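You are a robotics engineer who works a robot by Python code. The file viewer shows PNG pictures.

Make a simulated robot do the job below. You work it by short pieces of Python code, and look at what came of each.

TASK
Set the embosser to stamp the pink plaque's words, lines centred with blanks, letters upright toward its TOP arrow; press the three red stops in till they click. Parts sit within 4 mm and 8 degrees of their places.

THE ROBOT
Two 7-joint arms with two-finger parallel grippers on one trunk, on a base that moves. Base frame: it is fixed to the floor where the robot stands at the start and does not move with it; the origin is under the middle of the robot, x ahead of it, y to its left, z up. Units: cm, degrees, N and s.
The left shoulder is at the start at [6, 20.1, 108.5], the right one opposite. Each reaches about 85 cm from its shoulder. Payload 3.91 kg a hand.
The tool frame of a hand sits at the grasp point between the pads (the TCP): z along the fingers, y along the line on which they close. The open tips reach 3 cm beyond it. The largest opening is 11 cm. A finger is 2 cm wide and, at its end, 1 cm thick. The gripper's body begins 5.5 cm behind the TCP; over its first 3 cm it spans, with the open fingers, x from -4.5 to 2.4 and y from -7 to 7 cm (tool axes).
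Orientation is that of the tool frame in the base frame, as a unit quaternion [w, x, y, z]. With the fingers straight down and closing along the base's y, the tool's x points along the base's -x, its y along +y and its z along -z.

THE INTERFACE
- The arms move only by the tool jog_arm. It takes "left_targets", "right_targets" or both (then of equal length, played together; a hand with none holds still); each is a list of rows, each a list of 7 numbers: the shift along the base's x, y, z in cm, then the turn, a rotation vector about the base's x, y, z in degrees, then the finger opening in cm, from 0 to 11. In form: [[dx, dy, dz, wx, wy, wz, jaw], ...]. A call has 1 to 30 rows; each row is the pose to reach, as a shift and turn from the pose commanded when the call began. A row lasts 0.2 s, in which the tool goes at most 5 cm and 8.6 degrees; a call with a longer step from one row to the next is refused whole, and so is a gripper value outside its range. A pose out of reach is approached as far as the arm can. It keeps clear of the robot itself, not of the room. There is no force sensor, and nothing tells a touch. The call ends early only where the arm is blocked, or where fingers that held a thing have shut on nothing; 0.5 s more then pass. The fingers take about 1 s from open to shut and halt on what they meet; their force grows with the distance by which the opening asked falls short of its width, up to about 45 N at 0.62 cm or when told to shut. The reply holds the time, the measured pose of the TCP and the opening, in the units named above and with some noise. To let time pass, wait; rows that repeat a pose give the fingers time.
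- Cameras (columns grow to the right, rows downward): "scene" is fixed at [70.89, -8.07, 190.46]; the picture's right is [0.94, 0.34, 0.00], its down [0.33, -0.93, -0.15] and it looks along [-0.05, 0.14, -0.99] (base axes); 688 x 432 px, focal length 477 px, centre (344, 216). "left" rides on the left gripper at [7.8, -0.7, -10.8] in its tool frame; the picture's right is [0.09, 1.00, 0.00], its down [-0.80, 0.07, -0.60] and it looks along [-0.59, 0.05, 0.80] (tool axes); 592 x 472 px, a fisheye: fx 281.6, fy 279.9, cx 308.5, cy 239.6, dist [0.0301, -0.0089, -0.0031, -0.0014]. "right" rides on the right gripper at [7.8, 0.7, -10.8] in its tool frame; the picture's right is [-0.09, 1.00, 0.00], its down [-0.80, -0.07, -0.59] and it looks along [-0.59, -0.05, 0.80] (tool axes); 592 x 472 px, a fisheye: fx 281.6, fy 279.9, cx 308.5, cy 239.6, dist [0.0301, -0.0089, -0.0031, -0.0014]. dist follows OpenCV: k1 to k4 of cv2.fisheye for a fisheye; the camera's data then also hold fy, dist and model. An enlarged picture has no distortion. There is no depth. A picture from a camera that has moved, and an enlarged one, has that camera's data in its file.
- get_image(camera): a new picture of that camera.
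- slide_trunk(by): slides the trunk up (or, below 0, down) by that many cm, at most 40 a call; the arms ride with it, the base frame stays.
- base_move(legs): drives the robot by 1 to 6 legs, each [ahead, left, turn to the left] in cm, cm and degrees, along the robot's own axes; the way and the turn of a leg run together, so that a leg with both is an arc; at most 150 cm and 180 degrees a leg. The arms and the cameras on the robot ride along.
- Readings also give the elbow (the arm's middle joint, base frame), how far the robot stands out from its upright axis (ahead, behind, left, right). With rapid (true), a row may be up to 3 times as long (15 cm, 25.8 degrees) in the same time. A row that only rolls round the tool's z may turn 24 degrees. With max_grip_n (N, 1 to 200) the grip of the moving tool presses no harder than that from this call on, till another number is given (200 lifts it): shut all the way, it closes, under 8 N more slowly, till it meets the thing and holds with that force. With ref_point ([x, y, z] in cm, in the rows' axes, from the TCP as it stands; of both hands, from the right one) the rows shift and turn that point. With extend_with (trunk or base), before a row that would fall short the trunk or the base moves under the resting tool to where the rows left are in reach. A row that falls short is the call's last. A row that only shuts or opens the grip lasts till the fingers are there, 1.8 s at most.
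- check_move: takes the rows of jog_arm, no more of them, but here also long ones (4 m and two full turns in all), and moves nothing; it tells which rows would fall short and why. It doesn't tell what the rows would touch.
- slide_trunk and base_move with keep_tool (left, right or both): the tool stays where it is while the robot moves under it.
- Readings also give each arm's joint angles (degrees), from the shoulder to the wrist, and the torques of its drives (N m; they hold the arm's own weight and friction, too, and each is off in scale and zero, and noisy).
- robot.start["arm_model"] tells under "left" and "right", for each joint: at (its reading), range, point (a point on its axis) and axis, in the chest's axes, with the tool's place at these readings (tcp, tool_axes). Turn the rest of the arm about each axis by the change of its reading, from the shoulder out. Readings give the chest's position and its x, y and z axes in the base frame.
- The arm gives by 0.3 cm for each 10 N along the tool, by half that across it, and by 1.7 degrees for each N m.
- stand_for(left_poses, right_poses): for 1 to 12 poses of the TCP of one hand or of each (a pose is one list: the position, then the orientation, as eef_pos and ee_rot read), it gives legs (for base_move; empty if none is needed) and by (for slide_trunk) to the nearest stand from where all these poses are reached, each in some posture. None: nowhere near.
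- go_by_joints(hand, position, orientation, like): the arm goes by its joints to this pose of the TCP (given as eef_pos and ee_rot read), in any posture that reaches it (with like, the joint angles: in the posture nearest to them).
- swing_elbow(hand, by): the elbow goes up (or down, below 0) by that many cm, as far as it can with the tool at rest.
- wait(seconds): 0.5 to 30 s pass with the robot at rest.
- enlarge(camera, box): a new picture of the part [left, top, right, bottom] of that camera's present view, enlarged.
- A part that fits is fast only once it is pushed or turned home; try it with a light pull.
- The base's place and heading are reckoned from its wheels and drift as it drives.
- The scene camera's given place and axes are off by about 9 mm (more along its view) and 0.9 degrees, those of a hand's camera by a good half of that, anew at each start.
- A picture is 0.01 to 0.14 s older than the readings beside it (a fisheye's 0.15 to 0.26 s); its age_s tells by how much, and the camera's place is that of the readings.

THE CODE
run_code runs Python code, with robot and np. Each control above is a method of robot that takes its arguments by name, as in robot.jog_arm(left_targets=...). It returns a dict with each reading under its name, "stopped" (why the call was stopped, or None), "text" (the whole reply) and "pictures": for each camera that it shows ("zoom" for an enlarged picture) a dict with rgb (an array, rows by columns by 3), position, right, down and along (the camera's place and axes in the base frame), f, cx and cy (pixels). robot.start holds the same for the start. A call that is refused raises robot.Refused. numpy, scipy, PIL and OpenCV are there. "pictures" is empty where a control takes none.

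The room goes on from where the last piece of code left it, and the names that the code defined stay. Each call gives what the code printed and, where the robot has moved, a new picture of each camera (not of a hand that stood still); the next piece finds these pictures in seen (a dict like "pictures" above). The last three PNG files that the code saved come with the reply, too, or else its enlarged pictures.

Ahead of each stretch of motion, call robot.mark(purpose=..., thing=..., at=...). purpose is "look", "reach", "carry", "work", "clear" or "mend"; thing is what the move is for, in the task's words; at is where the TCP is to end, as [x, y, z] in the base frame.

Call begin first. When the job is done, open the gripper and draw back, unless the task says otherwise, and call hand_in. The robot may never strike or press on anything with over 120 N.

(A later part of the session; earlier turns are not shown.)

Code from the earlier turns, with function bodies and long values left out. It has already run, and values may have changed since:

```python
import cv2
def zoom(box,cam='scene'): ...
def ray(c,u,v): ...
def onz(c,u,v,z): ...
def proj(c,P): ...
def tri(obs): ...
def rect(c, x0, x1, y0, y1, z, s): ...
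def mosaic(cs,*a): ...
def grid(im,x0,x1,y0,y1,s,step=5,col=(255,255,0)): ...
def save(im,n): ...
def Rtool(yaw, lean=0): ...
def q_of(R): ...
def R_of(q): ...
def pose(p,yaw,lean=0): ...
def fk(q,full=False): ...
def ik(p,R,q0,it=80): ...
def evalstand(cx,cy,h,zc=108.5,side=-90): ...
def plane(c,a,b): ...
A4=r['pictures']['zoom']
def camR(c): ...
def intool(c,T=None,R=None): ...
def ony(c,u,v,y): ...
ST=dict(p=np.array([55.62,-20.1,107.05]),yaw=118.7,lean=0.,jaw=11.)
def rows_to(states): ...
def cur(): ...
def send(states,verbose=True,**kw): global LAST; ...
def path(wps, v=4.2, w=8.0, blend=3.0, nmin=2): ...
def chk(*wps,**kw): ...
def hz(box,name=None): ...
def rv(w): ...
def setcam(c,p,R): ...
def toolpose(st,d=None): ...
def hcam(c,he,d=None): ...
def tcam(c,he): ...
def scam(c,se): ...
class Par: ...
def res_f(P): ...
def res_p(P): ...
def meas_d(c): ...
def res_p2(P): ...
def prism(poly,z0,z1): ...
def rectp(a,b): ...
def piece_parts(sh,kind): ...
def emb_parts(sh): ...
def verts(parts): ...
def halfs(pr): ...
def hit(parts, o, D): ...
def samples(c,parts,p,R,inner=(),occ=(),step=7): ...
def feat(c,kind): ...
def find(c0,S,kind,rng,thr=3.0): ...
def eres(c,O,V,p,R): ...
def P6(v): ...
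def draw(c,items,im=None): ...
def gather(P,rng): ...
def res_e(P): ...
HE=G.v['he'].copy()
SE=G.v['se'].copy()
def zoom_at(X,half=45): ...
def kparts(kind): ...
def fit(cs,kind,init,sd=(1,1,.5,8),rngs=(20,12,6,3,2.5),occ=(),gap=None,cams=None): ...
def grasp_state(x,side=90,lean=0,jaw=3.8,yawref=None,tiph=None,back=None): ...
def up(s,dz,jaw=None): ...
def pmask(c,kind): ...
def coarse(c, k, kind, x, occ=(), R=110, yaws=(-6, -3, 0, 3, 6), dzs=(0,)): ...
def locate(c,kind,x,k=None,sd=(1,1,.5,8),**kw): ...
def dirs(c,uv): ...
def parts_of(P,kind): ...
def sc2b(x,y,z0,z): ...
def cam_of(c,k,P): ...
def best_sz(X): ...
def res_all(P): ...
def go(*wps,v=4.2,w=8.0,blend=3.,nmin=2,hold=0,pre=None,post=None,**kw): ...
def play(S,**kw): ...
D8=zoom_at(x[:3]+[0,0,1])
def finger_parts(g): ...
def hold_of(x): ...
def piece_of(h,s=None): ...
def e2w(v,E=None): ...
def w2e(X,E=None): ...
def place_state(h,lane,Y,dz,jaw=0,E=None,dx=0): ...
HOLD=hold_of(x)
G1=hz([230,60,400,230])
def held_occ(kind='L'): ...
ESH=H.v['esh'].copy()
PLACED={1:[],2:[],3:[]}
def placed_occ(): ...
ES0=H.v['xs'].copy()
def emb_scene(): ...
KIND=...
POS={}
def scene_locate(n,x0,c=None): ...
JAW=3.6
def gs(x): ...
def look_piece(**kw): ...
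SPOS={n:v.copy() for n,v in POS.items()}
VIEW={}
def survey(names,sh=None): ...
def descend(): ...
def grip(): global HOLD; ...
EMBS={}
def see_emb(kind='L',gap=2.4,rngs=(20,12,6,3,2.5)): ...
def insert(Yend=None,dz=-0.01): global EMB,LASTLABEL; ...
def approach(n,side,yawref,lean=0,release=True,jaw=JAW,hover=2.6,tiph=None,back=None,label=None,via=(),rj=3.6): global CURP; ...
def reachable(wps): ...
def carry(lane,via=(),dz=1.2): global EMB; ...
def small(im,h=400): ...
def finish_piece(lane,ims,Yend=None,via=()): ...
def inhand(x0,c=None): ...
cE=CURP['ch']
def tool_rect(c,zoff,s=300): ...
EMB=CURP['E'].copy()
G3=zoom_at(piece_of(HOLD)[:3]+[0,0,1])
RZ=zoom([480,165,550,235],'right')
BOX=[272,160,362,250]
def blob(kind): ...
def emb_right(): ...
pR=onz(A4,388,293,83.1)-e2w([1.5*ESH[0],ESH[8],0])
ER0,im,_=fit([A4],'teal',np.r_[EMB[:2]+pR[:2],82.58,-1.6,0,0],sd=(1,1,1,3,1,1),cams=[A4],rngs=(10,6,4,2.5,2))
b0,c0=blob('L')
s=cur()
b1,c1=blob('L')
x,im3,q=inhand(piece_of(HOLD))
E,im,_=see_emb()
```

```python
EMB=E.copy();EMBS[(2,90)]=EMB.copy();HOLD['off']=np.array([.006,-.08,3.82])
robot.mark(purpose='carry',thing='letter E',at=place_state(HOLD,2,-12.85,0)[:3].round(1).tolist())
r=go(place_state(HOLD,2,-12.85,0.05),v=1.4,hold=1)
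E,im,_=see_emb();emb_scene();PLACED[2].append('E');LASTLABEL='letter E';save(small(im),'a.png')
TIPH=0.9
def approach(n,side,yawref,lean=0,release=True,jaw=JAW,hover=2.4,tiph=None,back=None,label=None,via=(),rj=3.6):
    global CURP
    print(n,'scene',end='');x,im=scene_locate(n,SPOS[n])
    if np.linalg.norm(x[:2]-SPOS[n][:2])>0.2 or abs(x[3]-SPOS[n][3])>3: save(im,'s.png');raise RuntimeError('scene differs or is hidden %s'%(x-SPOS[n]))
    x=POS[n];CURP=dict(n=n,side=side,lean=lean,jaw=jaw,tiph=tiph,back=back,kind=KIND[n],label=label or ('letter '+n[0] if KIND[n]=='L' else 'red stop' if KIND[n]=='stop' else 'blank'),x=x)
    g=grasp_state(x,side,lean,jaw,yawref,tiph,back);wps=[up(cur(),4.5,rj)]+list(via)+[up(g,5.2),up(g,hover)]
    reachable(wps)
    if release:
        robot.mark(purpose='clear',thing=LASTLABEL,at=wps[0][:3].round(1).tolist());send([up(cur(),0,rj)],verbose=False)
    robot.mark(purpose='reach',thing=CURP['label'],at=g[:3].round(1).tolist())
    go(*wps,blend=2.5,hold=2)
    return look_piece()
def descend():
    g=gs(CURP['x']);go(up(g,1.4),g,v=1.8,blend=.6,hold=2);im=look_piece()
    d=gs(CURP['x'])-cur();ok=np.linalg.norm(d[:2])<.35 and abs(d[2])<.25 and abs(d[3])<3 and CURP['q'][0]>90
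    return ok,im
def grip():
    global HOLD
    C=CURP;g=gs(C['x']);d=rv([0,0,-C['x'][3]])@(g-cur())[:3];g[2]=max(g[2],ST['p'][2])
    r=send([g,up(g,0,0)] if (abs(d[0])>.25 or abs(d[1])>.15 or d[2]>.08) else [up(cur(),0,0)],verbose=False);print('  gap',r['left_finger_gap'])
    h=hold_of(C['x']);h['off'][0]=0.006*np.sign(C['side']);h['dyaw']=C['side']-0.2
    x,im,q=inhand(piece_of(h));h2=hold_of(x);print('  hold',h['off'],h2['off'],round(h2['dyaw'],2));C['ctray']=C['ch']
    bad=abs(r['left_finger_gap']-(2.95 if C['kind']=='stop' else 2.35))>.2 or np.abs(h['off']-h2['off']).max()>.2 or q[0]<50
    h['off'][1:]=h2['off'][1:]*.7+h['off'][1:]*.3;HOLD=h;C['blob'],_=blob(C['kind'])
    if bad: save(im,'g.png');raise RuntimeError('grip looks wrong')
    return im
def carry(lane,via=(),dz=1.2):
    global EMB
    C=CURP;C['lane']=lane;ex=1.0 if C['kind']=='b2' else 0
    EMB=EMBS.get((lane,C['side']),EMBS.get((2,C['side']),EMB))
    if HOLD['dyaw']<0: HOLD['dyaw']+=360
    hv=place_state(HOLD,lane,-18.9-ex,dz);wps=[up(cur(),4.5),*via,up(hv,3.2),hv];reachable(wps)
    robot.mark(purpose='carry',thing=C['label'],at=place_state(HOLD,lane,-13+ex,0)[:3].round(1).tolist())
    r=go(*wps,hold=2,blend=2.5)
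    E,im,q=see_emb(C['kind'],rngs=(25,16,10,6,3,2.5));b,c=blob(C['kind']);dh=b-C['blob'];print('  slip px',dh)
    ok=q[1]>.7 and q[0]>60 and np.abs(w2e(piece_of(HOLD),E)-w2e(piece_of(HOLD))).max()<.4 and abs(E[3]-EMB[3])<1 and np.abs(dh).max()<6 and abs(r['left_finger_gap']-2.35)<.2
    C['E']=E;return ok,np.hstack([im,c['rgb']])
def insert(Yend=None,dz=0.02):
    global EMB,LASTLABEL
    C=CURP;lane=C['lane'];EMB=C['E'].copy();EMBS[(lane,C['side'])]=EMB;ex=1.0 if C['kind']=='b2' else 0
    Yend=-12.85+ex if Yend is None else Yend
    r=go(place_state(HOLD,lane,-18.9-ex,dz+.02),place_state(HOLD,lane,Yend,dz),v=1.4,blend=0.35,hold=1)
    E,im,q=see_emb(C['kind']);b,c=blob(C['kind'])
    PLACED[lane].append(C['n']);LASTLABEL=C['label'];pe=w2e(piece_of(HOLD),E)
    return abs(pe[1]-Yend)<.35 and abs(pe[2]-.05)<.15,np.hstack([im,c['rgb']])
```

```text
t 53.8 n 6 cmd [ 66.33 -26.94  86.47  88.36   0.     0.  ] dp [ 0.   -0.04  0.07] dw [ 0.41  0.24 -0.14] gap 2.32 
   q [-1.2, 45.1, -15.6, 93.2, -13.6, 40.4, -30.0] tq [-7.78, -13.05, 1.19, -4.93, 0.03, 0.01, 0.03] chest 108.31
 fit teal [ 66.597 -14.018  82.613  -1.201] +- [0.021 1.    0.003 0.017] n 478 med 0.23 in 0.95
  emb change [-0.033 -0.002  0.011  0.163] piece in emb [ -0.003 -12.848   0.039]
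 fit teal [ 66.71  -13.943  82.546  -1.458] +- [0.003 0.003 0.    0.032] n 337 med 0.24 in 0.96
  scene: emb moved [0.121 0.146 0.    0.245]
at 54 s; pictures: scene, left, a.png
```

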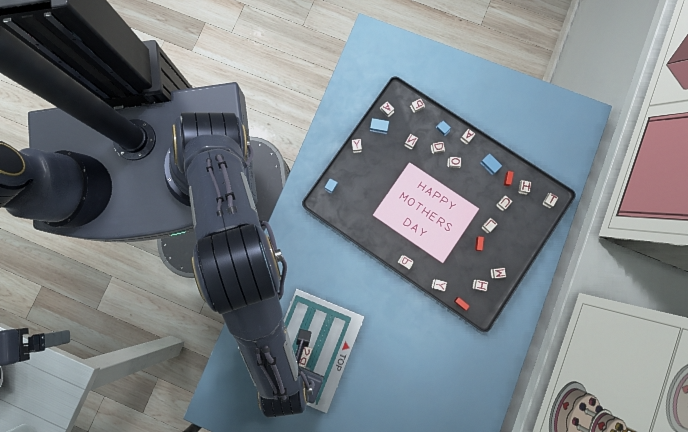

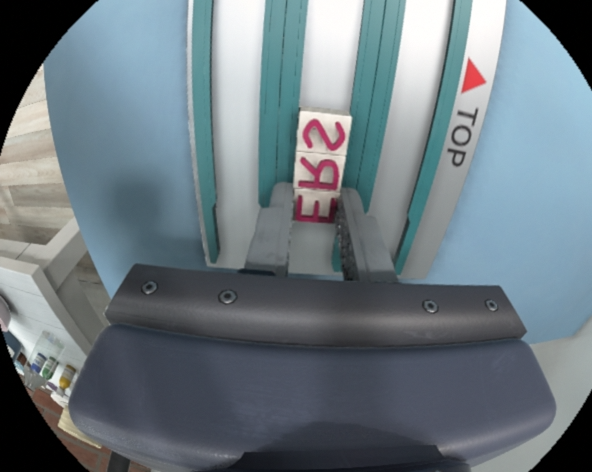

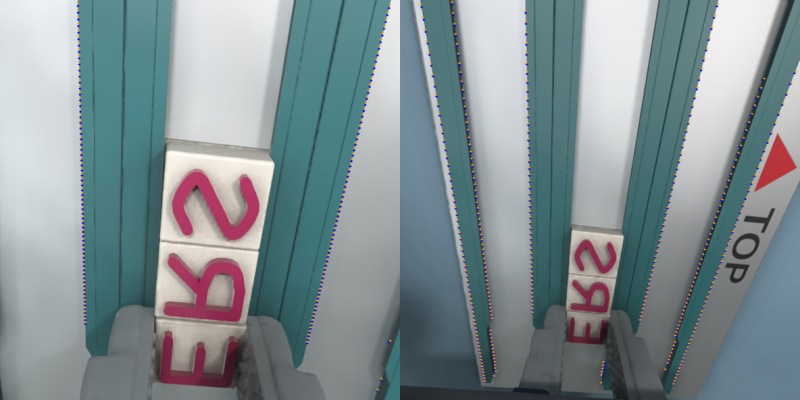

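```python
def fit(cs,kind,init,sd=(1,1,.5,8),rngs=(20,12,6,3,2.5),occ=(),gap=None,cams=None):
    parts=kparts(kind);V=verts(parts);F=Par();F.add('x',init,sd);cams=cams or [hcam(c,HE) for c in cs]
    for rng in rngs:
        OB=[find(c,samples(k,parts,*P6(F.v['x']),inner=() if kind=='teal' else (0,),occ=list(occ)+([(finger_parts(gap or c['st'][5]),)+toolpose(c['st'])] if 'st' in c else []),step=5),kind,rng) for c,k in zip(cs,cams)]
        sg=max(.7,rng/4)
        r=F.solve(lambda P:np.concatenate([eres(k,O,V,*P6(P['x'])) for k,O in zip(cams,OB)])/sg,loss='cauchy')*sg
    im=np.hstack([draw(k,[(O,V)+P6(F.v['x'])]) for k,O in zip(cams,OB)])
    print(' fit',kind,F.v['x'],'+-',F.err['x'],'n',len(r),'med',np.median(np.abs(r)).round(2),'in',(np.abs(r)<1).mean().round(2))
    return F.v['x'],im,(len(r),float((np.abs(r)<1).mean()))
im=approach('H2',90,98);finish_piece(2,[im])
```

```text
H2 scene fit L [97.85   3.886 82.15   8.41 ] +- [0.005 0.004 0.    0.255] n 89 med 0.27 in 0.75
t 58.9 n 17 cmd [97.4   3.3  88.65 98.04  0.    3.6 ] dp [-0.02  0.05  0.18] dw [ 0.16  0.01 -0.09] gap 3.65 
   q [49.5, 48.7, -12.1, 50.5, -2.2, 64.6, -76.2] tq [-4.97, -17.86, 0.27, -6.64, 0.02, -0.03, -0.01] chest 108.36
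 fit L [97.399  3.626 82.235  8.264] +- [0.001 0.003 0.006 0.049] n 300 med 0.23 in 0.95
  shift [ 0.024  0.18  -0.111  0.226] to grasp [ 0.024  0.181 -2.511  0.226]
t 60.2 n 6 cmd [97.42  3.48 86.14 98.26  0.    3.6 ] dp [0.05 0.08 0.15] dw [ 0.16  0.01 -0.31] gap 3.65 
   q [50.5, 51.0, -11.8, 50.5, -2.0, 62.2, -76.6] tq [-5.65, -18.62, 0.12, -6.22, 0.0, -0.07, 0.01] chest 108.36
 fit L [97.428  3.52  82.199  8.391] +- [0.001 0.003 0.006 0.046] n 292 med 0.26 in 0.92
  shift [ 0.028 -0.106 -0.037  0.127] to grasp [ 0.028 -0.106 -0.037  0.127]
  gap 2.31
 fit L [97.42   3.45  82.057  8.2  ] +- [0.003 0.008 0.019 0.051] n 135 med 0.09 in 0.95
  hold [ 0.006 -0.041  3.937] [0.005 0.027 4.079] 90.06
t 65.7 n 18 cmd [ 66.19 -32.9   87.84  88.44   0.     0.  ] dp [-0.12  0.13  0.13] dw [0.08 0.08 0.27] gap 2.31 
   q [-3.9, 50.2, -14.0, 81.6, -12.5, 47.9, -26.9] tq [-8.31, -14.92, 1.31, -5.3, 0.03, -0.01, 0.0] chest 108.54
 fit teal [ 66.772 -13.951  82.551  -1.534] +- [0.003 0.004 0.003 0.012] n 975 med 0.24 in 0.97
  emb change [ 0.141  0.066 -0.051 -0.17 ] piece in emb [ -0.084 -18.969   1.251]
  slip px [-3.739  1.363  3.427]
t 67.6 n 9 cmd [ 66.43 -26.79  86.61  88.27   0.     0.  ] dp [-0.06 -0.02  0.02] dw [ 0.    0.16 -0.21] gap 2.31 
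   q [-0.6, 44.8, -15.0, 93.6, -14.2, 40.0, -29.8] tq [-6.24, -13.25, 0.07, -4.08, -0.23, -0.12, 0.04] chest 108.54
 fit teal [ 66.702 -13.728  82.603  -1.161] +- [0.002 0.02  0.002 0.011] n 883 med 0.23 in 0.97
  emb change [-0.069  0.223  0.052  0.372] piece in emb [ -0.01  -13.071  -0.032]
INSERTED
at 68 s; pictures: scene, b.png, c.png, a.png
```

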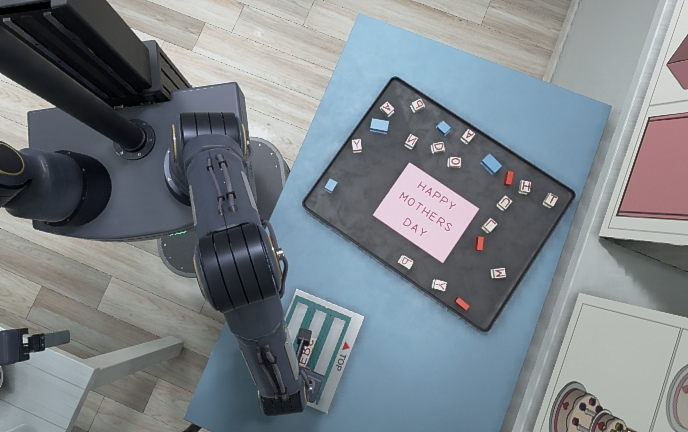

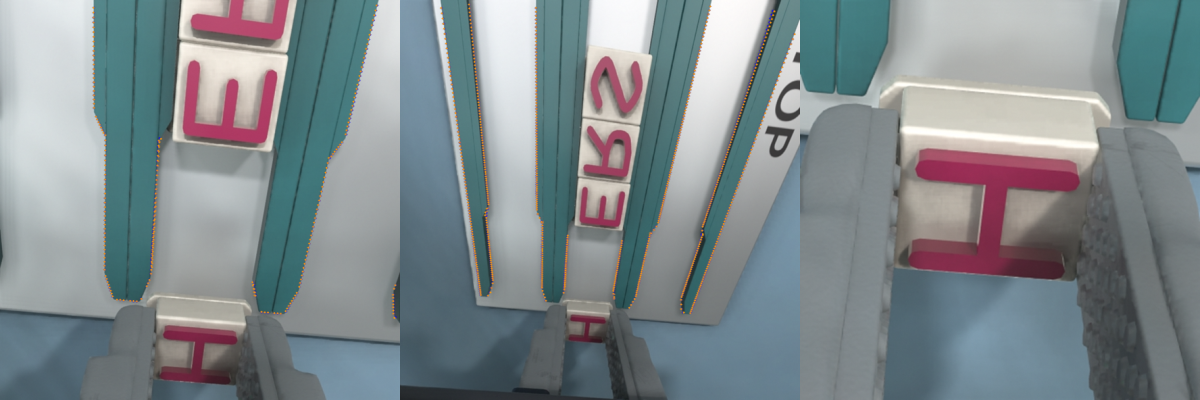

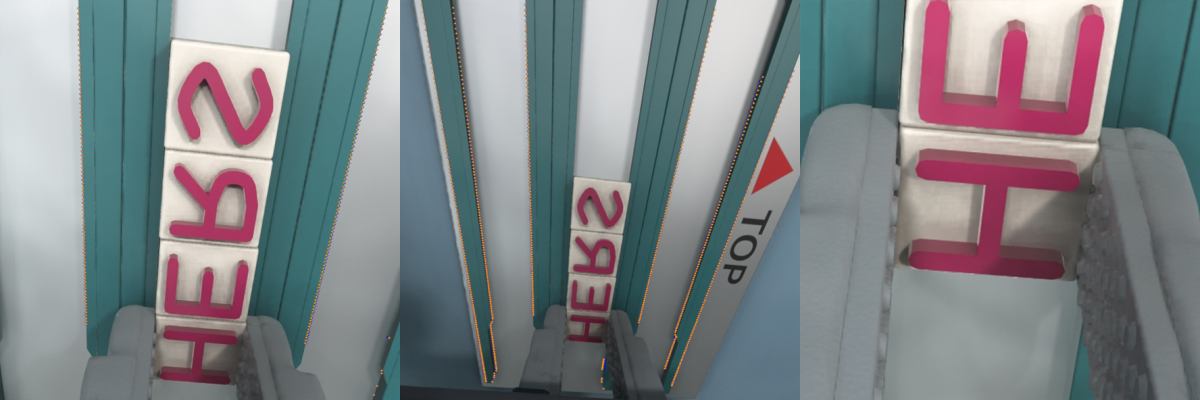

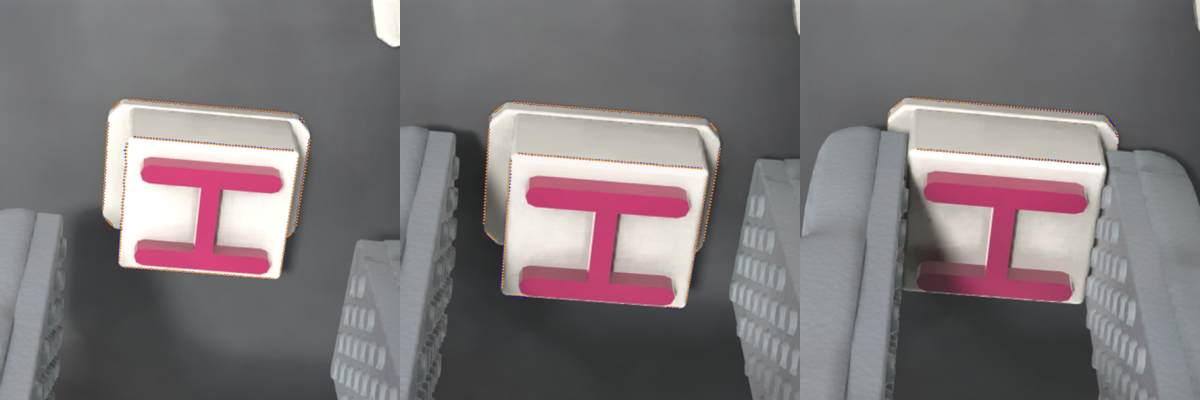

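```python
BACK=0.2
def grip():
    global HOLD
    C=CURP;g=gs(C['x']);d=rv([0,0,-C['x'][3]])@(g-cur())[:3];g[2]=max(g[2],ST['p'][2])
    r=send([g,up(g,0,0)] if (abs(d[0])>.25 or abs(d[1])>.17 or d[2]>.08) else [up(cur(),0,0)],verbose=False);print('  gap',r['left_finger_gap'])
    h=hold_of(C['x']);h['off'][0]=0.006*np.sign(C['side']);h['dyaw']=C['side']-0.1
    x,im,q=inhand(piece_of(h));h2=hold_of(x);print('  hold',h['off'],h2['off'],round(h2['dyaw'],2));C['ctray']=C['ch']
    y=h2['off'][1]-(h2['off'][2]-h['off'][2])*np.tan(np.radians(25.5+C['lean']))*np.sign(C['side'])
    bad=abs(r['left_finger_gap']-(2.95 if C['kind']=='stop' else 2.35))>.2 or abs(h['off'][2]-h2['off'][2])>.3 or abs(y-h['off'][1])>.1 or q[0]<50
    print('  y mismatch',round(y-h['off'][1],3));h['off'][1]=y;HOLD=h;C['blob'],_=blob(C['kind'])
    if bad: save(im,'g.png');raise RuntimeError('grip looks wrong')
    return im
POS['T'][2]=82.25;POS['M'][2]=82.23;POS['H1'][2]=82.25
im=approach('T',90,169,lean=20,tiph=1.2,back=0.33);save(im,'a.png')
```

```text
T scene fit L [106.709  27.662  82.15   78.998] +- [0.004 0.006 0.    0.258] n 65 med 0.22 in 0.97
t 73.5 n 22 cmd [105.45  27.18  88.67 168.99  20.     3.6 ] dp [0.12 0.09 0.08] dw [-0.04 -0.13 -0.06] gap 3.61 
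   q [75.3, 58.3, -18.2, 27.0, 25.8, 59.4, -37.9] tq [-2.43, -20.65, -0.55, -7.02, 0.14, -0.33, 0.0] chest 108.62
 fit L [105.982  26.988  82.376  79.099] +- [0.005 0.001 0.006 0.054] n 278 med 0.46 in 0.81
  shift [-0.147 -0.057  0.126  0.113] to grasp [-0.148 -0.058 -2.274  0.113]
at 74 s; pictures: scene, left, a.png
```

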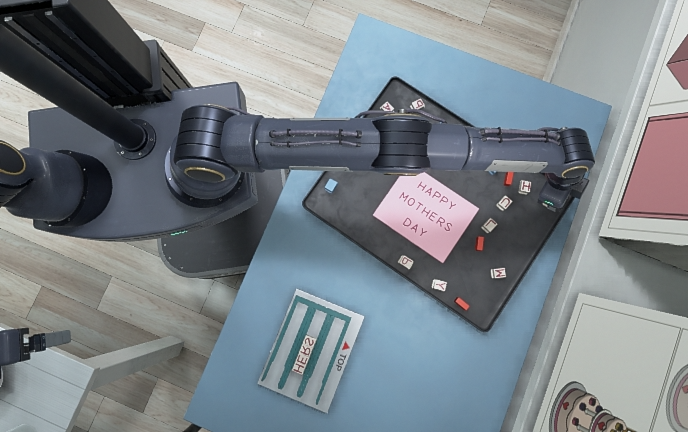

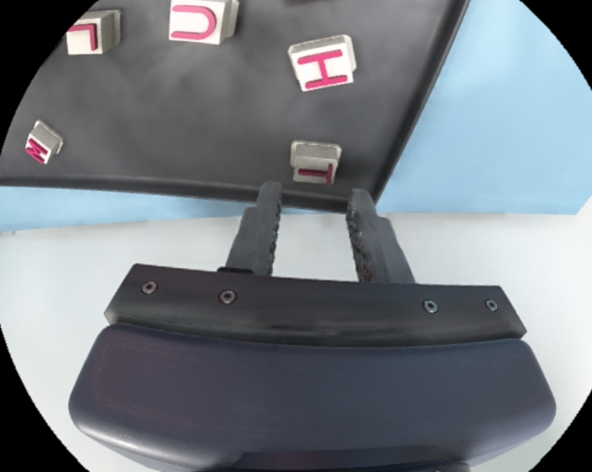

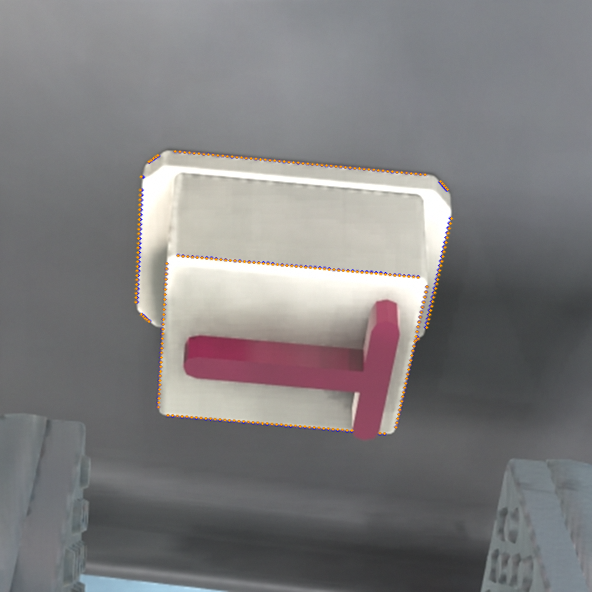

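```python
ims=[im];ok,im=descend();ims.append(im)
if ok:
    ims.append(grip());ok,im=carry(2);save(small(im),'b.png');print(ok)
save(small(np.hstack(ims)),'a.png')
```

```text
t 74.8 n 6 cmd [105.3   27.12  86.4  169.1   20.     3.6 ] dp [0.01 0.08 0.02] dw [-0.05 -0.02 -0.06] gap 3.61 
   q [75.5, 59.8, -17.7, 28.1, 26.0, 56.9, -38.7] tq [-2.24, -20.68, -0.52, -7.03, 0.14, -0.3, 0.02] chest 108.62
 fit L [106.068  27.092  82.429  79.223] +- [0.005 0.001 0.006 0.056] n 275 med 0.49 in 0.65
  shift [0.086 0.104 0.053 0.124] to grasp [0.086 0.102 0.053 0.124]
  gap 2.3
 fit L [105.992  26.985  82.383  79.236] +- [0.006 0.002 0.006 0.068] n 181 med 0.22 in 0.8
  hold [0.006 0.761 3.966] [0.003 0.707 4.012] 89.86
  y mismatch -0.101
Traceback (most recent call last):
  File "code46", line 3, in <module>
    ims.append(grip());ok,im=carry(2);save(small(im),'b.png');print(ok)
               ~~~~^^
  File "code45", line 11, in grip
    if bad: save(im,'g.png');raise RuntimeError('grip looks wrong')
                             ^^^^^^^^^^^^^^^^^^^^^^^^^^^^^^^^^^^^^^
RuntimeError: grip looks wrong
at 76 s; pictures: scene, left, g.png
```

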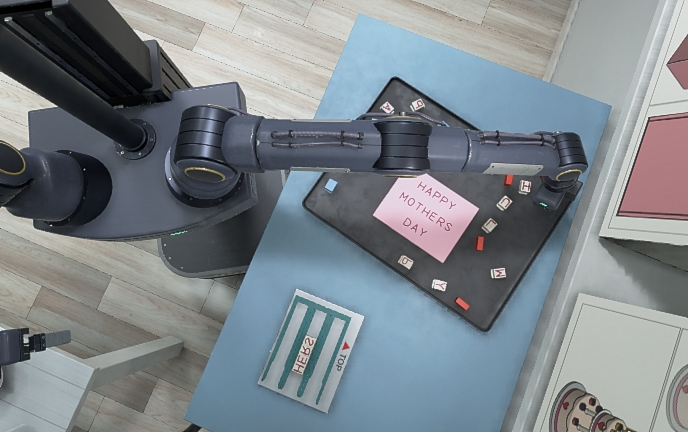

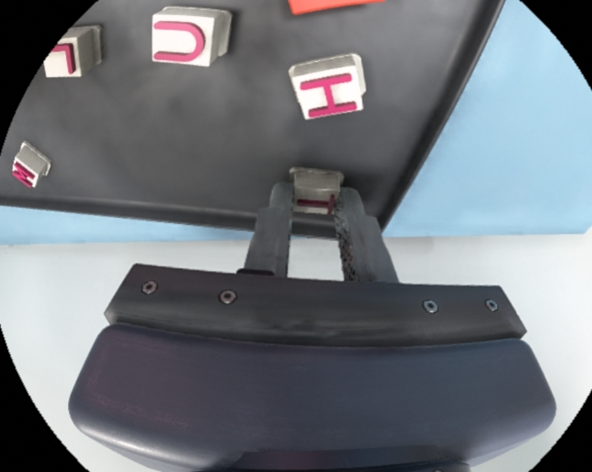

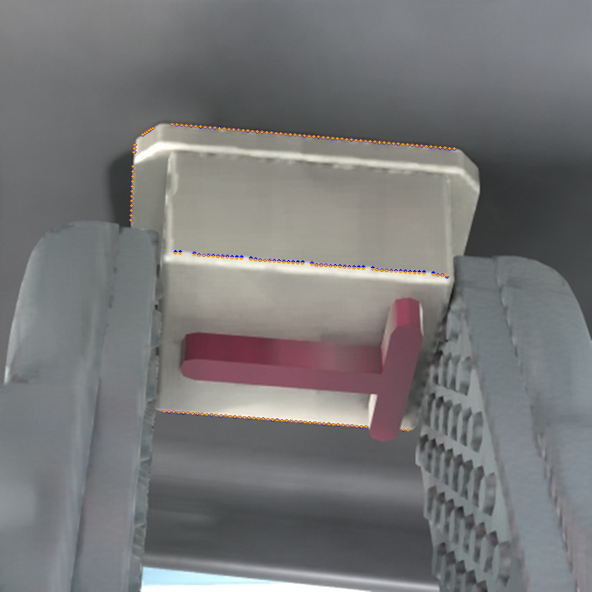

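```python
HOLD['off']=np.array([.006,.70,4.0])
ok,im=carry(2);save(small(im),'b.png');print(ok)
```

```text
t 81.3 n 23 cmd [ 66.29 -32.14  87.75  88.37  20.     0.  ] dp [-0.03  0.04  0.1 ] dw [-0.28  0.15  0.13] gap 2.3 
   q [4.4, 42.3, -9.5, 96.9, 1.3, 22.3, -44.9] tq [-7.34, -13.52, 2.12, -4.54, 0.1, -0.24, 0.03] chest 108.5
 fit teal [ 66.737 -13.956  82.608  -1.493] +- [0.004 0.004 0.002 0.016] n 791 med 0.25 in 0.9
  emb change [-0.034 -0.005  0.058  0.041] piece in emb [  0.021 -18.894   1.142]
  slip px [11.743  2.037  5.94 ]
False
at 81 s; pictures: scene, left, b.png
```

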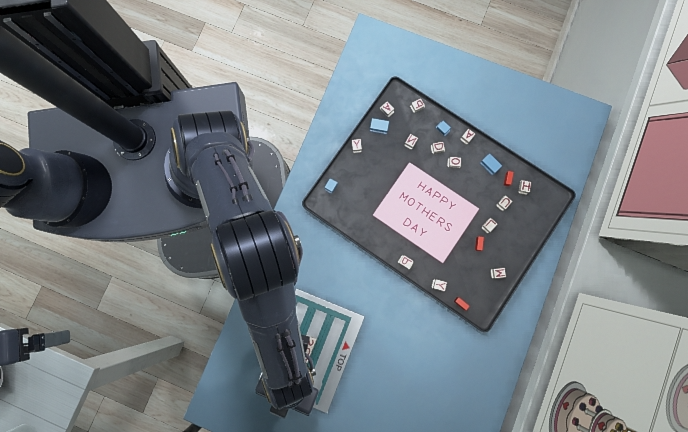

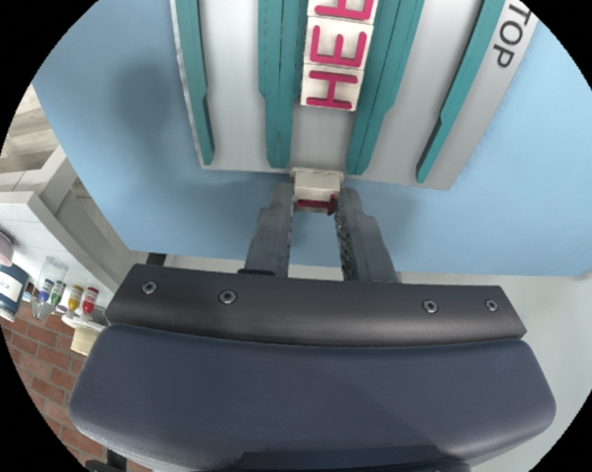

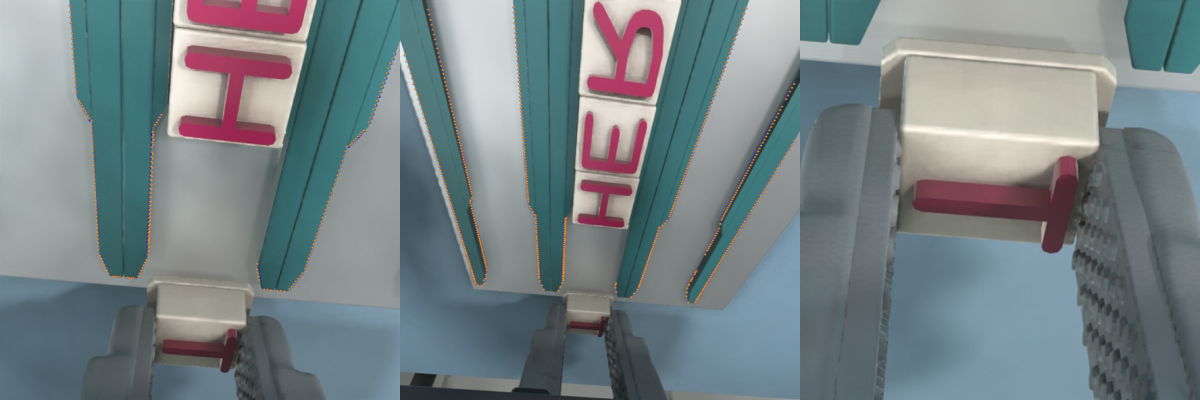

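```python
ok,im=insert(dz=0.03);save(small(im),'c.png');print(ok)
```

```text
t 83.2 n 9 cmd [ 66.43 -26.1   86.64  88.41  20.     0.  ] dp [-0.11  0.05  0.32] dw [-0.36 -0.09  0.13] gap 2.3 
   q [12.5, 37.3, -6.3, 106.7, 0.6, 16.6, -50.7] tq [-4.54, -10.59, 0.95, -1.94, -0.07, 0.08, -0.01] chest 108.5
 fit teal [ 66.716 -14.173  82.467  -1.342] +- [0.024 0.999 0.002 0.012] n 956 med 0.25 in 0.89
  emb change [-0.022 -0.217 -0.141  0.151] piece in emb [ -0.017 -12.633   0.171]
True
at 83 s; pictures: scene, left, c.png
```

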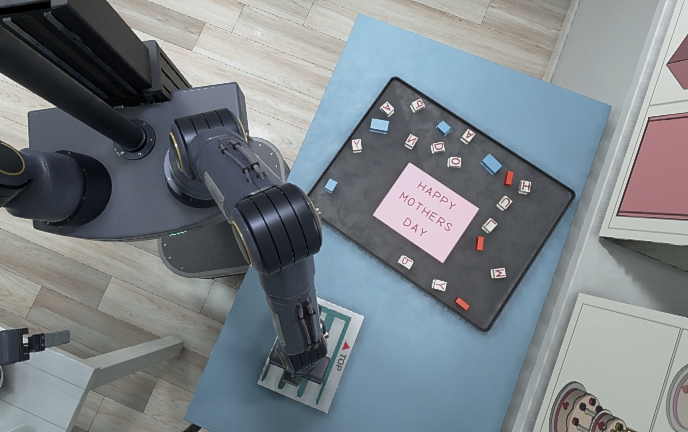

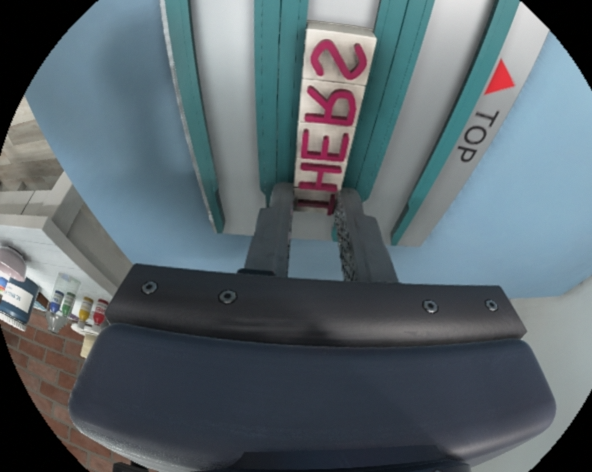

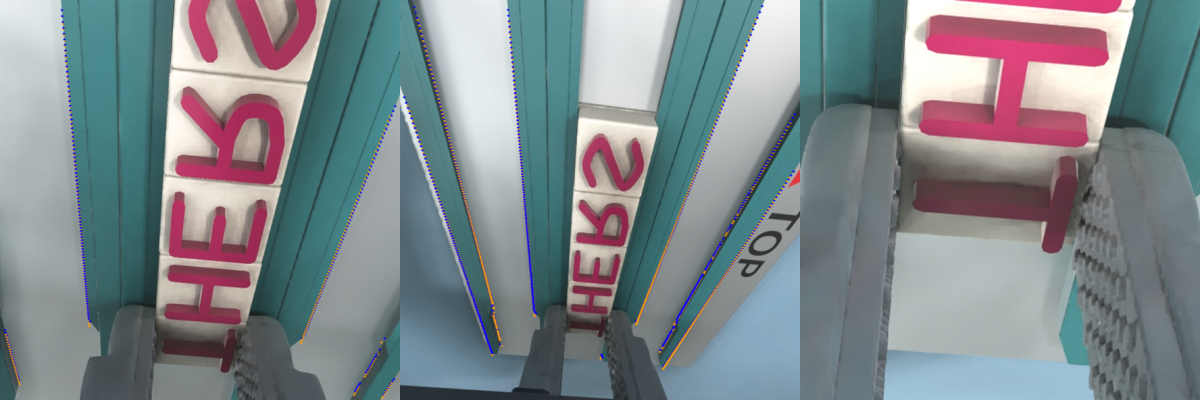

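```python
for n in POS:
    if n not in VIEW and n!='R':
        x=SPOS[n];POS[n]=x+[-.011*(x[0]-62)-.005*(x[1]-12),-.33-.013*(x[1]-10),.1,0]
def chroma(c,kind):
    im=cv2.GaussianBlur(c['rgb'],(0,0),1.2).astype(np.float32)+5
    return (im[...,0]-im[...,1])/(im[...,0]+im[...,1]) if kind in('L','stop') else (im[...,2]-im[...,0])/(im[...,0]+im[...,2])
def slip(c0,c1,kind):
    def gm(c):
        f=chroma(c,kind);return np.dstack([cv2.Sobel(f,cv2.CV_32F,1,0),cv2.Sobel(f,cv2.CV_32F,0,1)]).clip(-.2,.2)
    m=cv2.matchTemplate(gm(c1)[130:490,130:450],gm(c0)[160:460,160:420],cv2.TM_CCORR_NORMED) if kind=='L' else cv2.matchTemplate(gm(c1)[0:592,130:450],gm(c0)[30:562,160:420],cv2.TM_CCORR_NORMED)
    i,j=np.unravel_index(m.argmax(),m.shape) if kind=='L' else (m[:,30].argmax(),30)
    return np.array([j-30,i-30]),round(float(m[i,j]),2)
def grip():
    global HOLD
    C=CURP;g=gs(C['x']);d=rv([0,0,-C['x'][3]])@(g-cur())[:3];g[2]=max(g[2],ST['p'][2])
    r=send([g,up(g,0,0)] if (abs(d[0])>.25 or abs(d[1])>.17 or d[2]>.08) else [up(cur(),0,0)],verbose=False);print('  gap',r['left_finger_gap'])
    h=hold_of(C['x']);h['off'][0]=0.006*np.sign(C['side']);h['dyaw']=C['side']-0.1
    x,im,q=inhand(piece_of(h));h2=hold_of(x);print('  hold',h['off'],h2['off'],round(h2['dyaw'],2));C['ctray']=C['ch']
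    y=h2['off'][1]-(h2['off'][2]-h['off'][2])*np.tan(np.radians(25.5+C['lean']))*np.sign(C['side'])
    bad=abs(r['left_finger_gap']-(2.95 if C['kind']=='stop' else 2.35))>.2 or abs(h['off'][2]-h2['off'][2])>.3 or abs(y-h['off'][1])>.13 or q[0]<50
    print('  y mismatch',round(y-h['off'][1],3));h['off'][1]=y;HOLD=h;C['c0']=hz(BOX)
    if bad: save(im,'g.png');raise RuntimeError('grip looks wrong')
    return im
def carry(lane,via=(),dz=1.2):
    global EMB
    C=CURP;C['lane']=lane;ex=1.0 if C['kind']=='b2' else 0
    if HOLD['dyaw']<0: HOLD['dyaw']+=360
    hv=place_state(HOLD,lane,-18.9-ex,dz);wps=[up(cur(),4.5),*via,up(hv,3.2),hv];reachable(wps)
    robot.mark(purpose='carry',thing=C['label'],at=place_state(HOLD,lane,-13+ex,0)[:3].round(1).tolist())
    r=go(*wps,hold=2,blend=2.5)
    E,im,q=see_emb(C['kind'],rngs=(25,16,10,6,3,2.5));c=hz(BOX);dh,sc=slip(C['c0'],c,C['kind']);print('  slip px',dh,sc)
    ok=q[1]>.7 and q[0]>60 and np.abs(w2e(piece_of(HOLD),E)-w2e(piece_of(HOLD))).max()<.4 and abs(E[3]-EMB[3])<1 and np.abs(dh).max()<5 and abs(r['left_finger_gap']-2.35)<.2
    C['E']=E;return ok,np.hstack([im,c['rgb']])
im=approach('O',90,106);finish_piece(2,[im])
```

```text
O scene fit L [83.475 28.51  82.15  15.619] +- [0.004 0.004 0.    0.251] n 96 med 0.24 in 0.89
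t 88.2 n 20 cmd [ 83.2   27.74  88.55 105.7    0.     3.6 ] dp [0.12 0.12 0.06] dw [-0.14 -0.18  0.07] gap 3.59 
   q [73.5, 30.4, -16.8, 83.1, 10.1, 47.6, -105.0] tq [-0.26, -15.06, -0.83, -4.94, 0.06, -0.1, -0.04] chest 108.62
 fit L [83.085 27.913 82.206 15.503] +- [0.001 0.003 0.007 0.052] n 300 med 0.46 in 0.96
  shift [-0.064 -0.02  -0.044 -0.202] to grasp [-0.065 -0.021 -2.444 -0.202]
t 89.6 n 6 cmd [ 83.14  27.72  86.11 105.5    0.     3.6 ] dp [0.   0.02 0.01] dw [-0.07 -0.09 -0.23] gap 3.59 
   q [73.0, 33.4, -17.9, 83.3, 12.3, 44.9, -107.0] tq [-1.44, -15.78, -1.26, -5.06, -0.04, 0.01, 0.06] chest 108.33
 fit L [83.151 27.861 82.25  15.721] +- [0.001 0.003 0.006 0.043] n 316 med 0.36 in 0.79
  shift [ 0.066 -0.053  0.044  0.219] to grasp [ 0.067 -0.053  0.044  0.219]
  gap 2.3
 fit L [83.093 27.894 82.28  15.371] +- [0.002 0.003 0.007 0.046] n 189 med 0.25 in 0.98
  hold [ 0.006 -0.131  3.856] [-0.002 -0.179  3.826] 90.13
  y mismatch -0.033
t 95.3 n 21 cmd [ 66.25 -33.01  87.66  88.41   0.     0.  ] dp [-0.02  0.08  0.07] dw [ 0.16 -0.   -0.03] gap 2.3 
   q [-4.7, 50.7, -15.3, 81.3, -11.3, 47.9, -27.7] tq [-8.19, -15.02, 1.1, -5.01, 0.0, 0.0, -0.01] chest 108.49
 fit teal [ 66.691 -13.895  82.466  -1.305] +- [0.003 0.004 0.003 0.013] n 972 med 0.25 in 0.96
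  emb change [-0.047  0.061 -0.143  0.188] piece in emb [ -0.014 -18.96    1.343]
  slip px [0 0] 0.93
t 97.2 n 9 cmd [ 66.4  -26.91  86.34  88.6    0.     0.  ] dp [-0.05 -0.02  0.18] dw [ 0.08  0.08 -0.22] gap 2.3 
   q [-1.7, 45.3, -16.4, 93.3, -12.9, 39.9, -30.2] tq [-4.82, -11.44, 0.05, -2.46, -0.13, 0.27, -0.03] chest 108.49
 fit teal [ 66.644 -13.54   82.44   -1.159] +- [0.002 0.021 0.002 0.011] n 898 med 0.23 in 0.94
  emb change [-0.046  0.355 -0.026  0.145] piece in emb [  0.021 -13.204   0.046]
CHECK insert
at 97 s; pictures: scene, left, b.png, c.png, a.png
```

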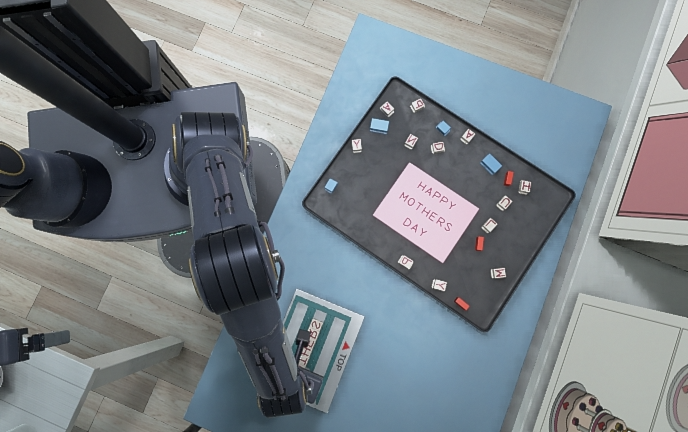

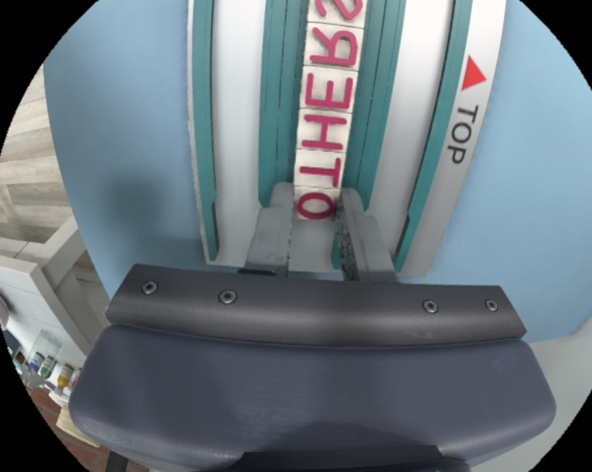

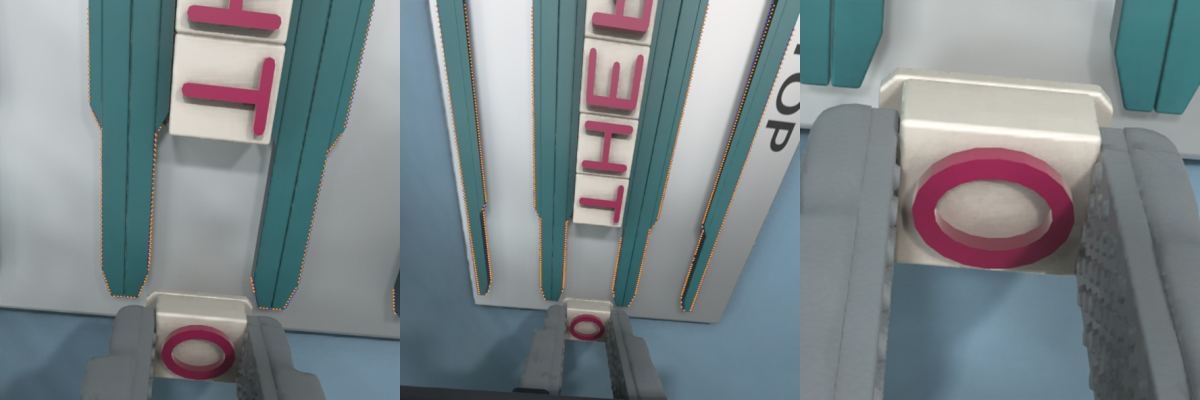

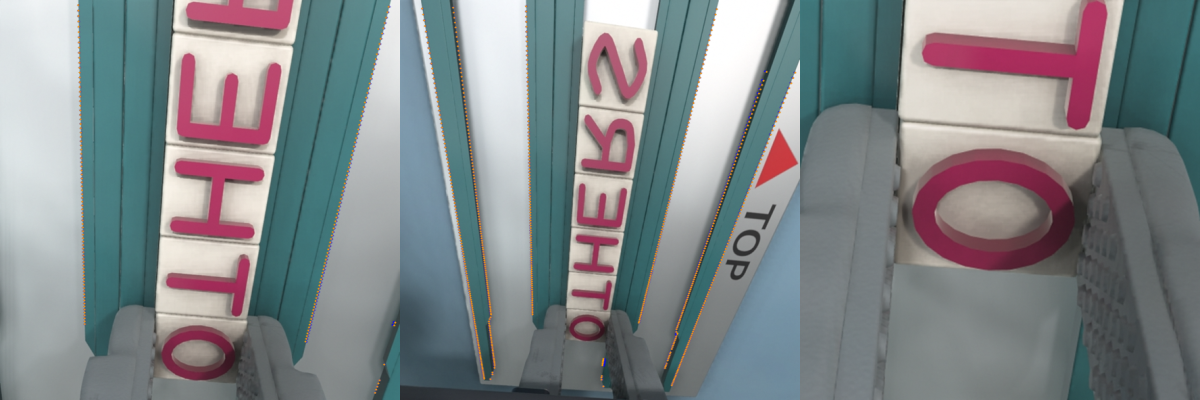

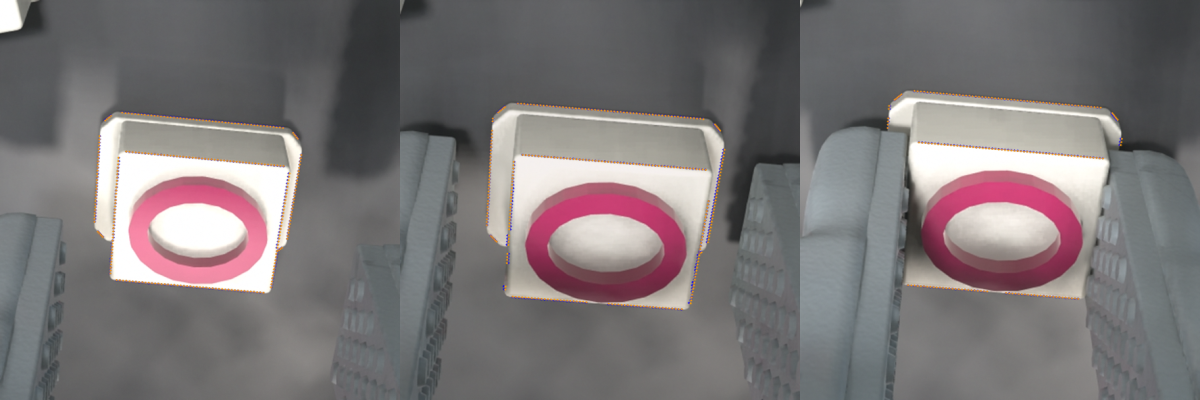

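```python
def insert(Yend=None,dz=0.04):
    global EMB,LASTLABEL
    C=CURP;lane=C['lane'];EMB=C['E'].copy();EMBS[(lane,C['side'])]=EMB;ex=1.0 if C['kind']=='b2' else 0
    last=Yend is not None;Yend=-12.8+ex if Yend is None else Yend
    r=go(place_state(HOLD,lane,-18.9-ex,dz+.01),place_state(HOLD,lane,Yend,dz),v=1.4,blend=0.35,hold=2 if last else 1)
    E,im,q=see_emb(C['kind']);c=hz(BOX)
    PLACED[lane].append(C['n']);LASTLABEL=C['label'];pe=w2e(piece_of(HOLD),E)
    return abs(pe[1]-Yend)<.45 and abs(pe[2]-.05)<.15,np.hstack([im,c['rgb']])
im=approach('M',-90,116);finish_piece(2,[im],Yend=-12.9)
```

```text
M scene fit L [ 100.766    7.809   82.15  -153.834] +- [0.006 0.004 0.    0.261] n 63 med 0.35 in 0.98
t 102.1 n 18 cmd [100.17   7.57  88.53 115.99   0.     3.6 ] dp [0.01 0.08 0.05] dw [0.41 0.01 0.1 ] gap 3.62 
   q [54.0, 54.2, -15.4, 38.1, 2.9, 70.9, -64.4] tq [-5.07, -19.41, -0.15, -6.62, 0.01, -0.04, 0.01] chest 108.43
 fit L [ 100.239    7.441   82.281 -153.744] +- [0.002 0.003 0.007 0.054] n 268 med 0.26 in 0.74
  shift [-0.018  0.054  0.051  0.27 ] to grasp [-0.018  0.054 -2.349  0.27 ]
t 103.4 n 6 cmd [100.15   7.62  86.18 116.26   0.     3.6 ] dp [0.04 0.04 0.06] dw [ 0.41  0.01 -0.17] gap 3.62 
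   q [54.5, 56.2, -15.2, 38.5, 3.0, 68.4, -64.4] tq [-5.33, -19.55, -0.23, -6.68, 0.02, -0.01, 0.0] chest 108.43
 fit L [ 100.346    7.525   82.261 -153.923] +- [0.002 0.003 0.007 0.053] n 287 med 0.58 in 0.76
  shift [ 0.107  0.084 -0.02  -0.179] to grasp [ 0.107  0.084 -0.02  -0.179]
  gap 2.3
 fit L [100.241   7.449  82.252 206.239] +- [0.005 0.007 0.017 0.055] n 134 med 0.18 in 0.96
  hold [-0.006 -0.171  3.92 ] [ 0.006 -0.194  3.93 ] -89.98
  y mismatch -0.018
t 110.7 n 25 cmd [ 66.25 -32.98  87.59 268.6    0.     0.  ] dp [-0.05  0.04  0.14] dw [-0.33 -0.16  0.11] gap 2.3 
   q [-25.3, 62.4, -53.3, 81.7, 33.1, 51.6, 122.8] tq [-7.78, -13.47, -2.92, -4.66, 0.07, -0.13, -0.03] chest 108.37
 fit teal [ 66.719 -13.708  82.594  -1.271] +- [0.005 0.004 0.003 0.018] n 175 med 0.32 in 0.87
  emb change [0.028 0.187 0.128 0.033] piece in emb [ -0.035 -19.088   1.072]
  slip px [ 0 -1] 0.38
t 112.9 n 10 cmd [ 66.42 -26.79  86.55 268.63   0.     0.  ] dp [-0.09  0.01  0.15] dw [ 0.    0.16 -0.09] gap 2.3 
   q [-24.2, 57.2, -53.0, 93.7, 33.2, 44.1, 115.4] tq [-8.17, -12.37, -3.75, -3.94, -0.14, -0.16, 0.06] chest 108.37
 fit teal [ 66.678 -13.656  82.576  -1.25 ] +- [0.005 0.004 0.002 0.017] n 236 med 0.3 in 0.81
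  emb change [-0.04   0.052 -0.018  0.021] piece in emb [  0.037 -12.952   0.058]
INSERTED
at 113 s; pictures: scene, left, b.png, c.png, a.png
```

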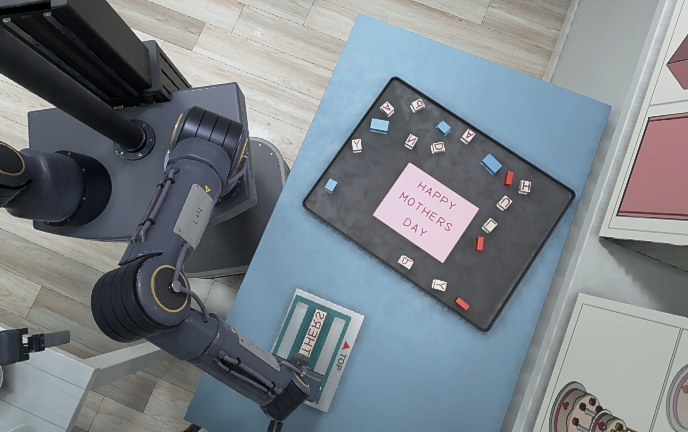

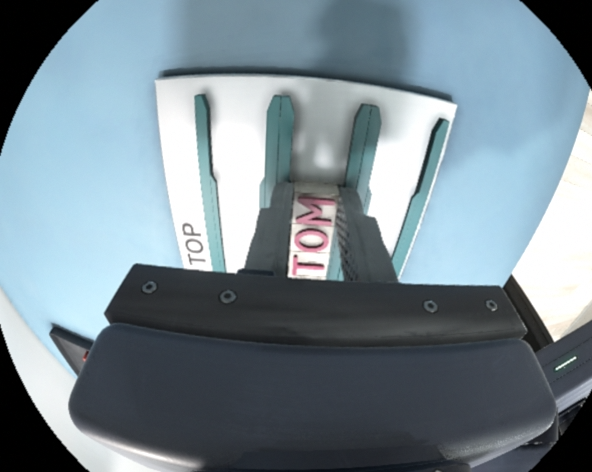

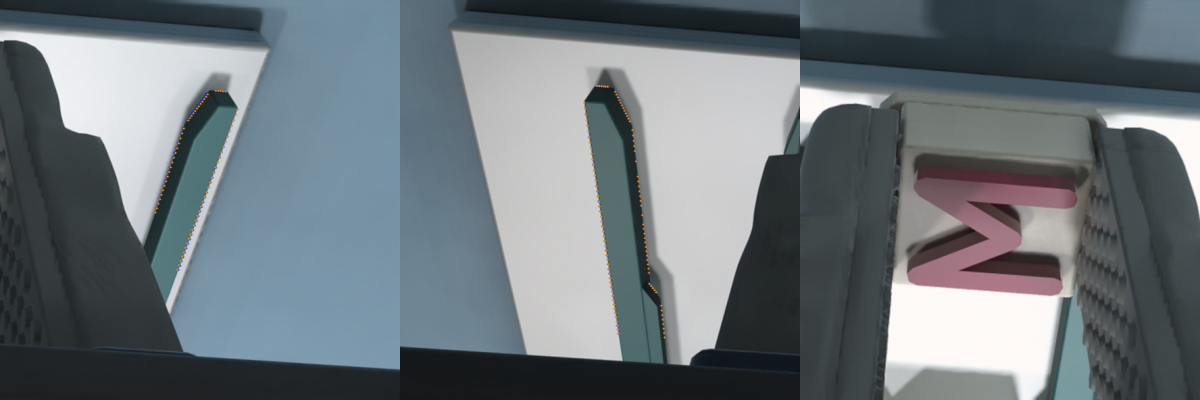

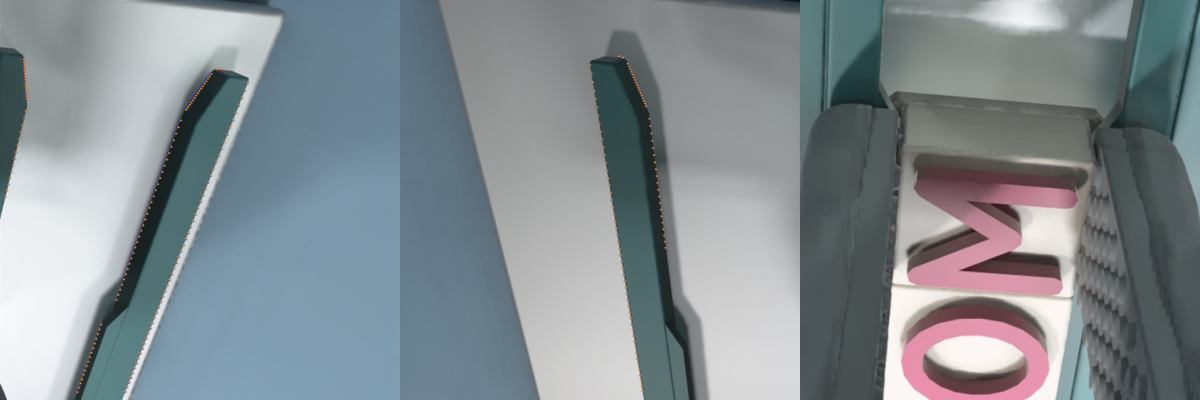

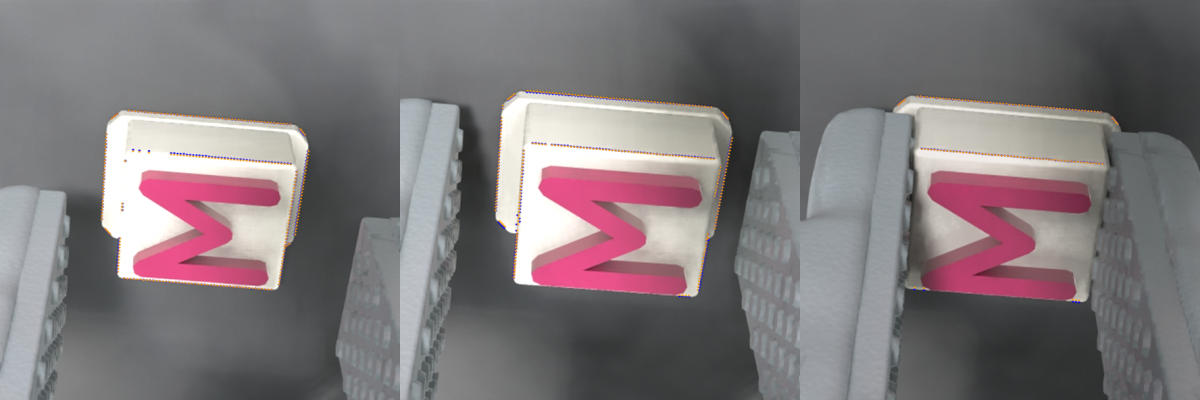

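```python
def scene_emb(s=50):
    global ES1
    cs=[zoom([250,345,365,417]),zoom([255,315,370,387]),zoom([260,285,375,357])];ks=[scam(c,SE) for c in cs]
    oc=[(placed_occ()[0][0],)+P6(ES1)]
    ES1,im,q=fit(cs,'teal',ES1,sd=(1,1,.0001,3),cams=ks,rngs=(10,5,2.5),occ=oc);print('  emb moved',ES1-ES0)
    p,R=P6(ES1);kk=[setcam(k,R.T@(k['position']-p),R.T@camR(k)) for k in ks]
    im=np.ascontiguousarray(mosaic(kk,-7.5,10,-20,2.5,1.5,s))
    for l in(-1,0,1):
        for Y in list(range(0,-15,-2))+[-14.22]:
            for sg in(1,-1): cv2.line(im,(int(round((2.5-Y)*s)),int((10-l*ESH[0]-sg*1.25)*s)),(int(round((2.5-Y)*s)),int((10-l*ESH[0]-sg*1.7)*s)),(255,255,0),1)
    return im
ES1=ES0+[.12,.15,0,.3];save(scene_emb(),'a.png');save(zoom([510,115,580,185],'right')['rgb'],'b.png')
```

```text
fit teal [ 66.722 -13.822  82.546  -1.482] +- [0.001 0.002 0.    0.01 ] n 1596 med 0.24 in 0.99
  emb moved [0.132 0.266 0.    0.221]
at 113 s; pictures: a.png, b.png
```

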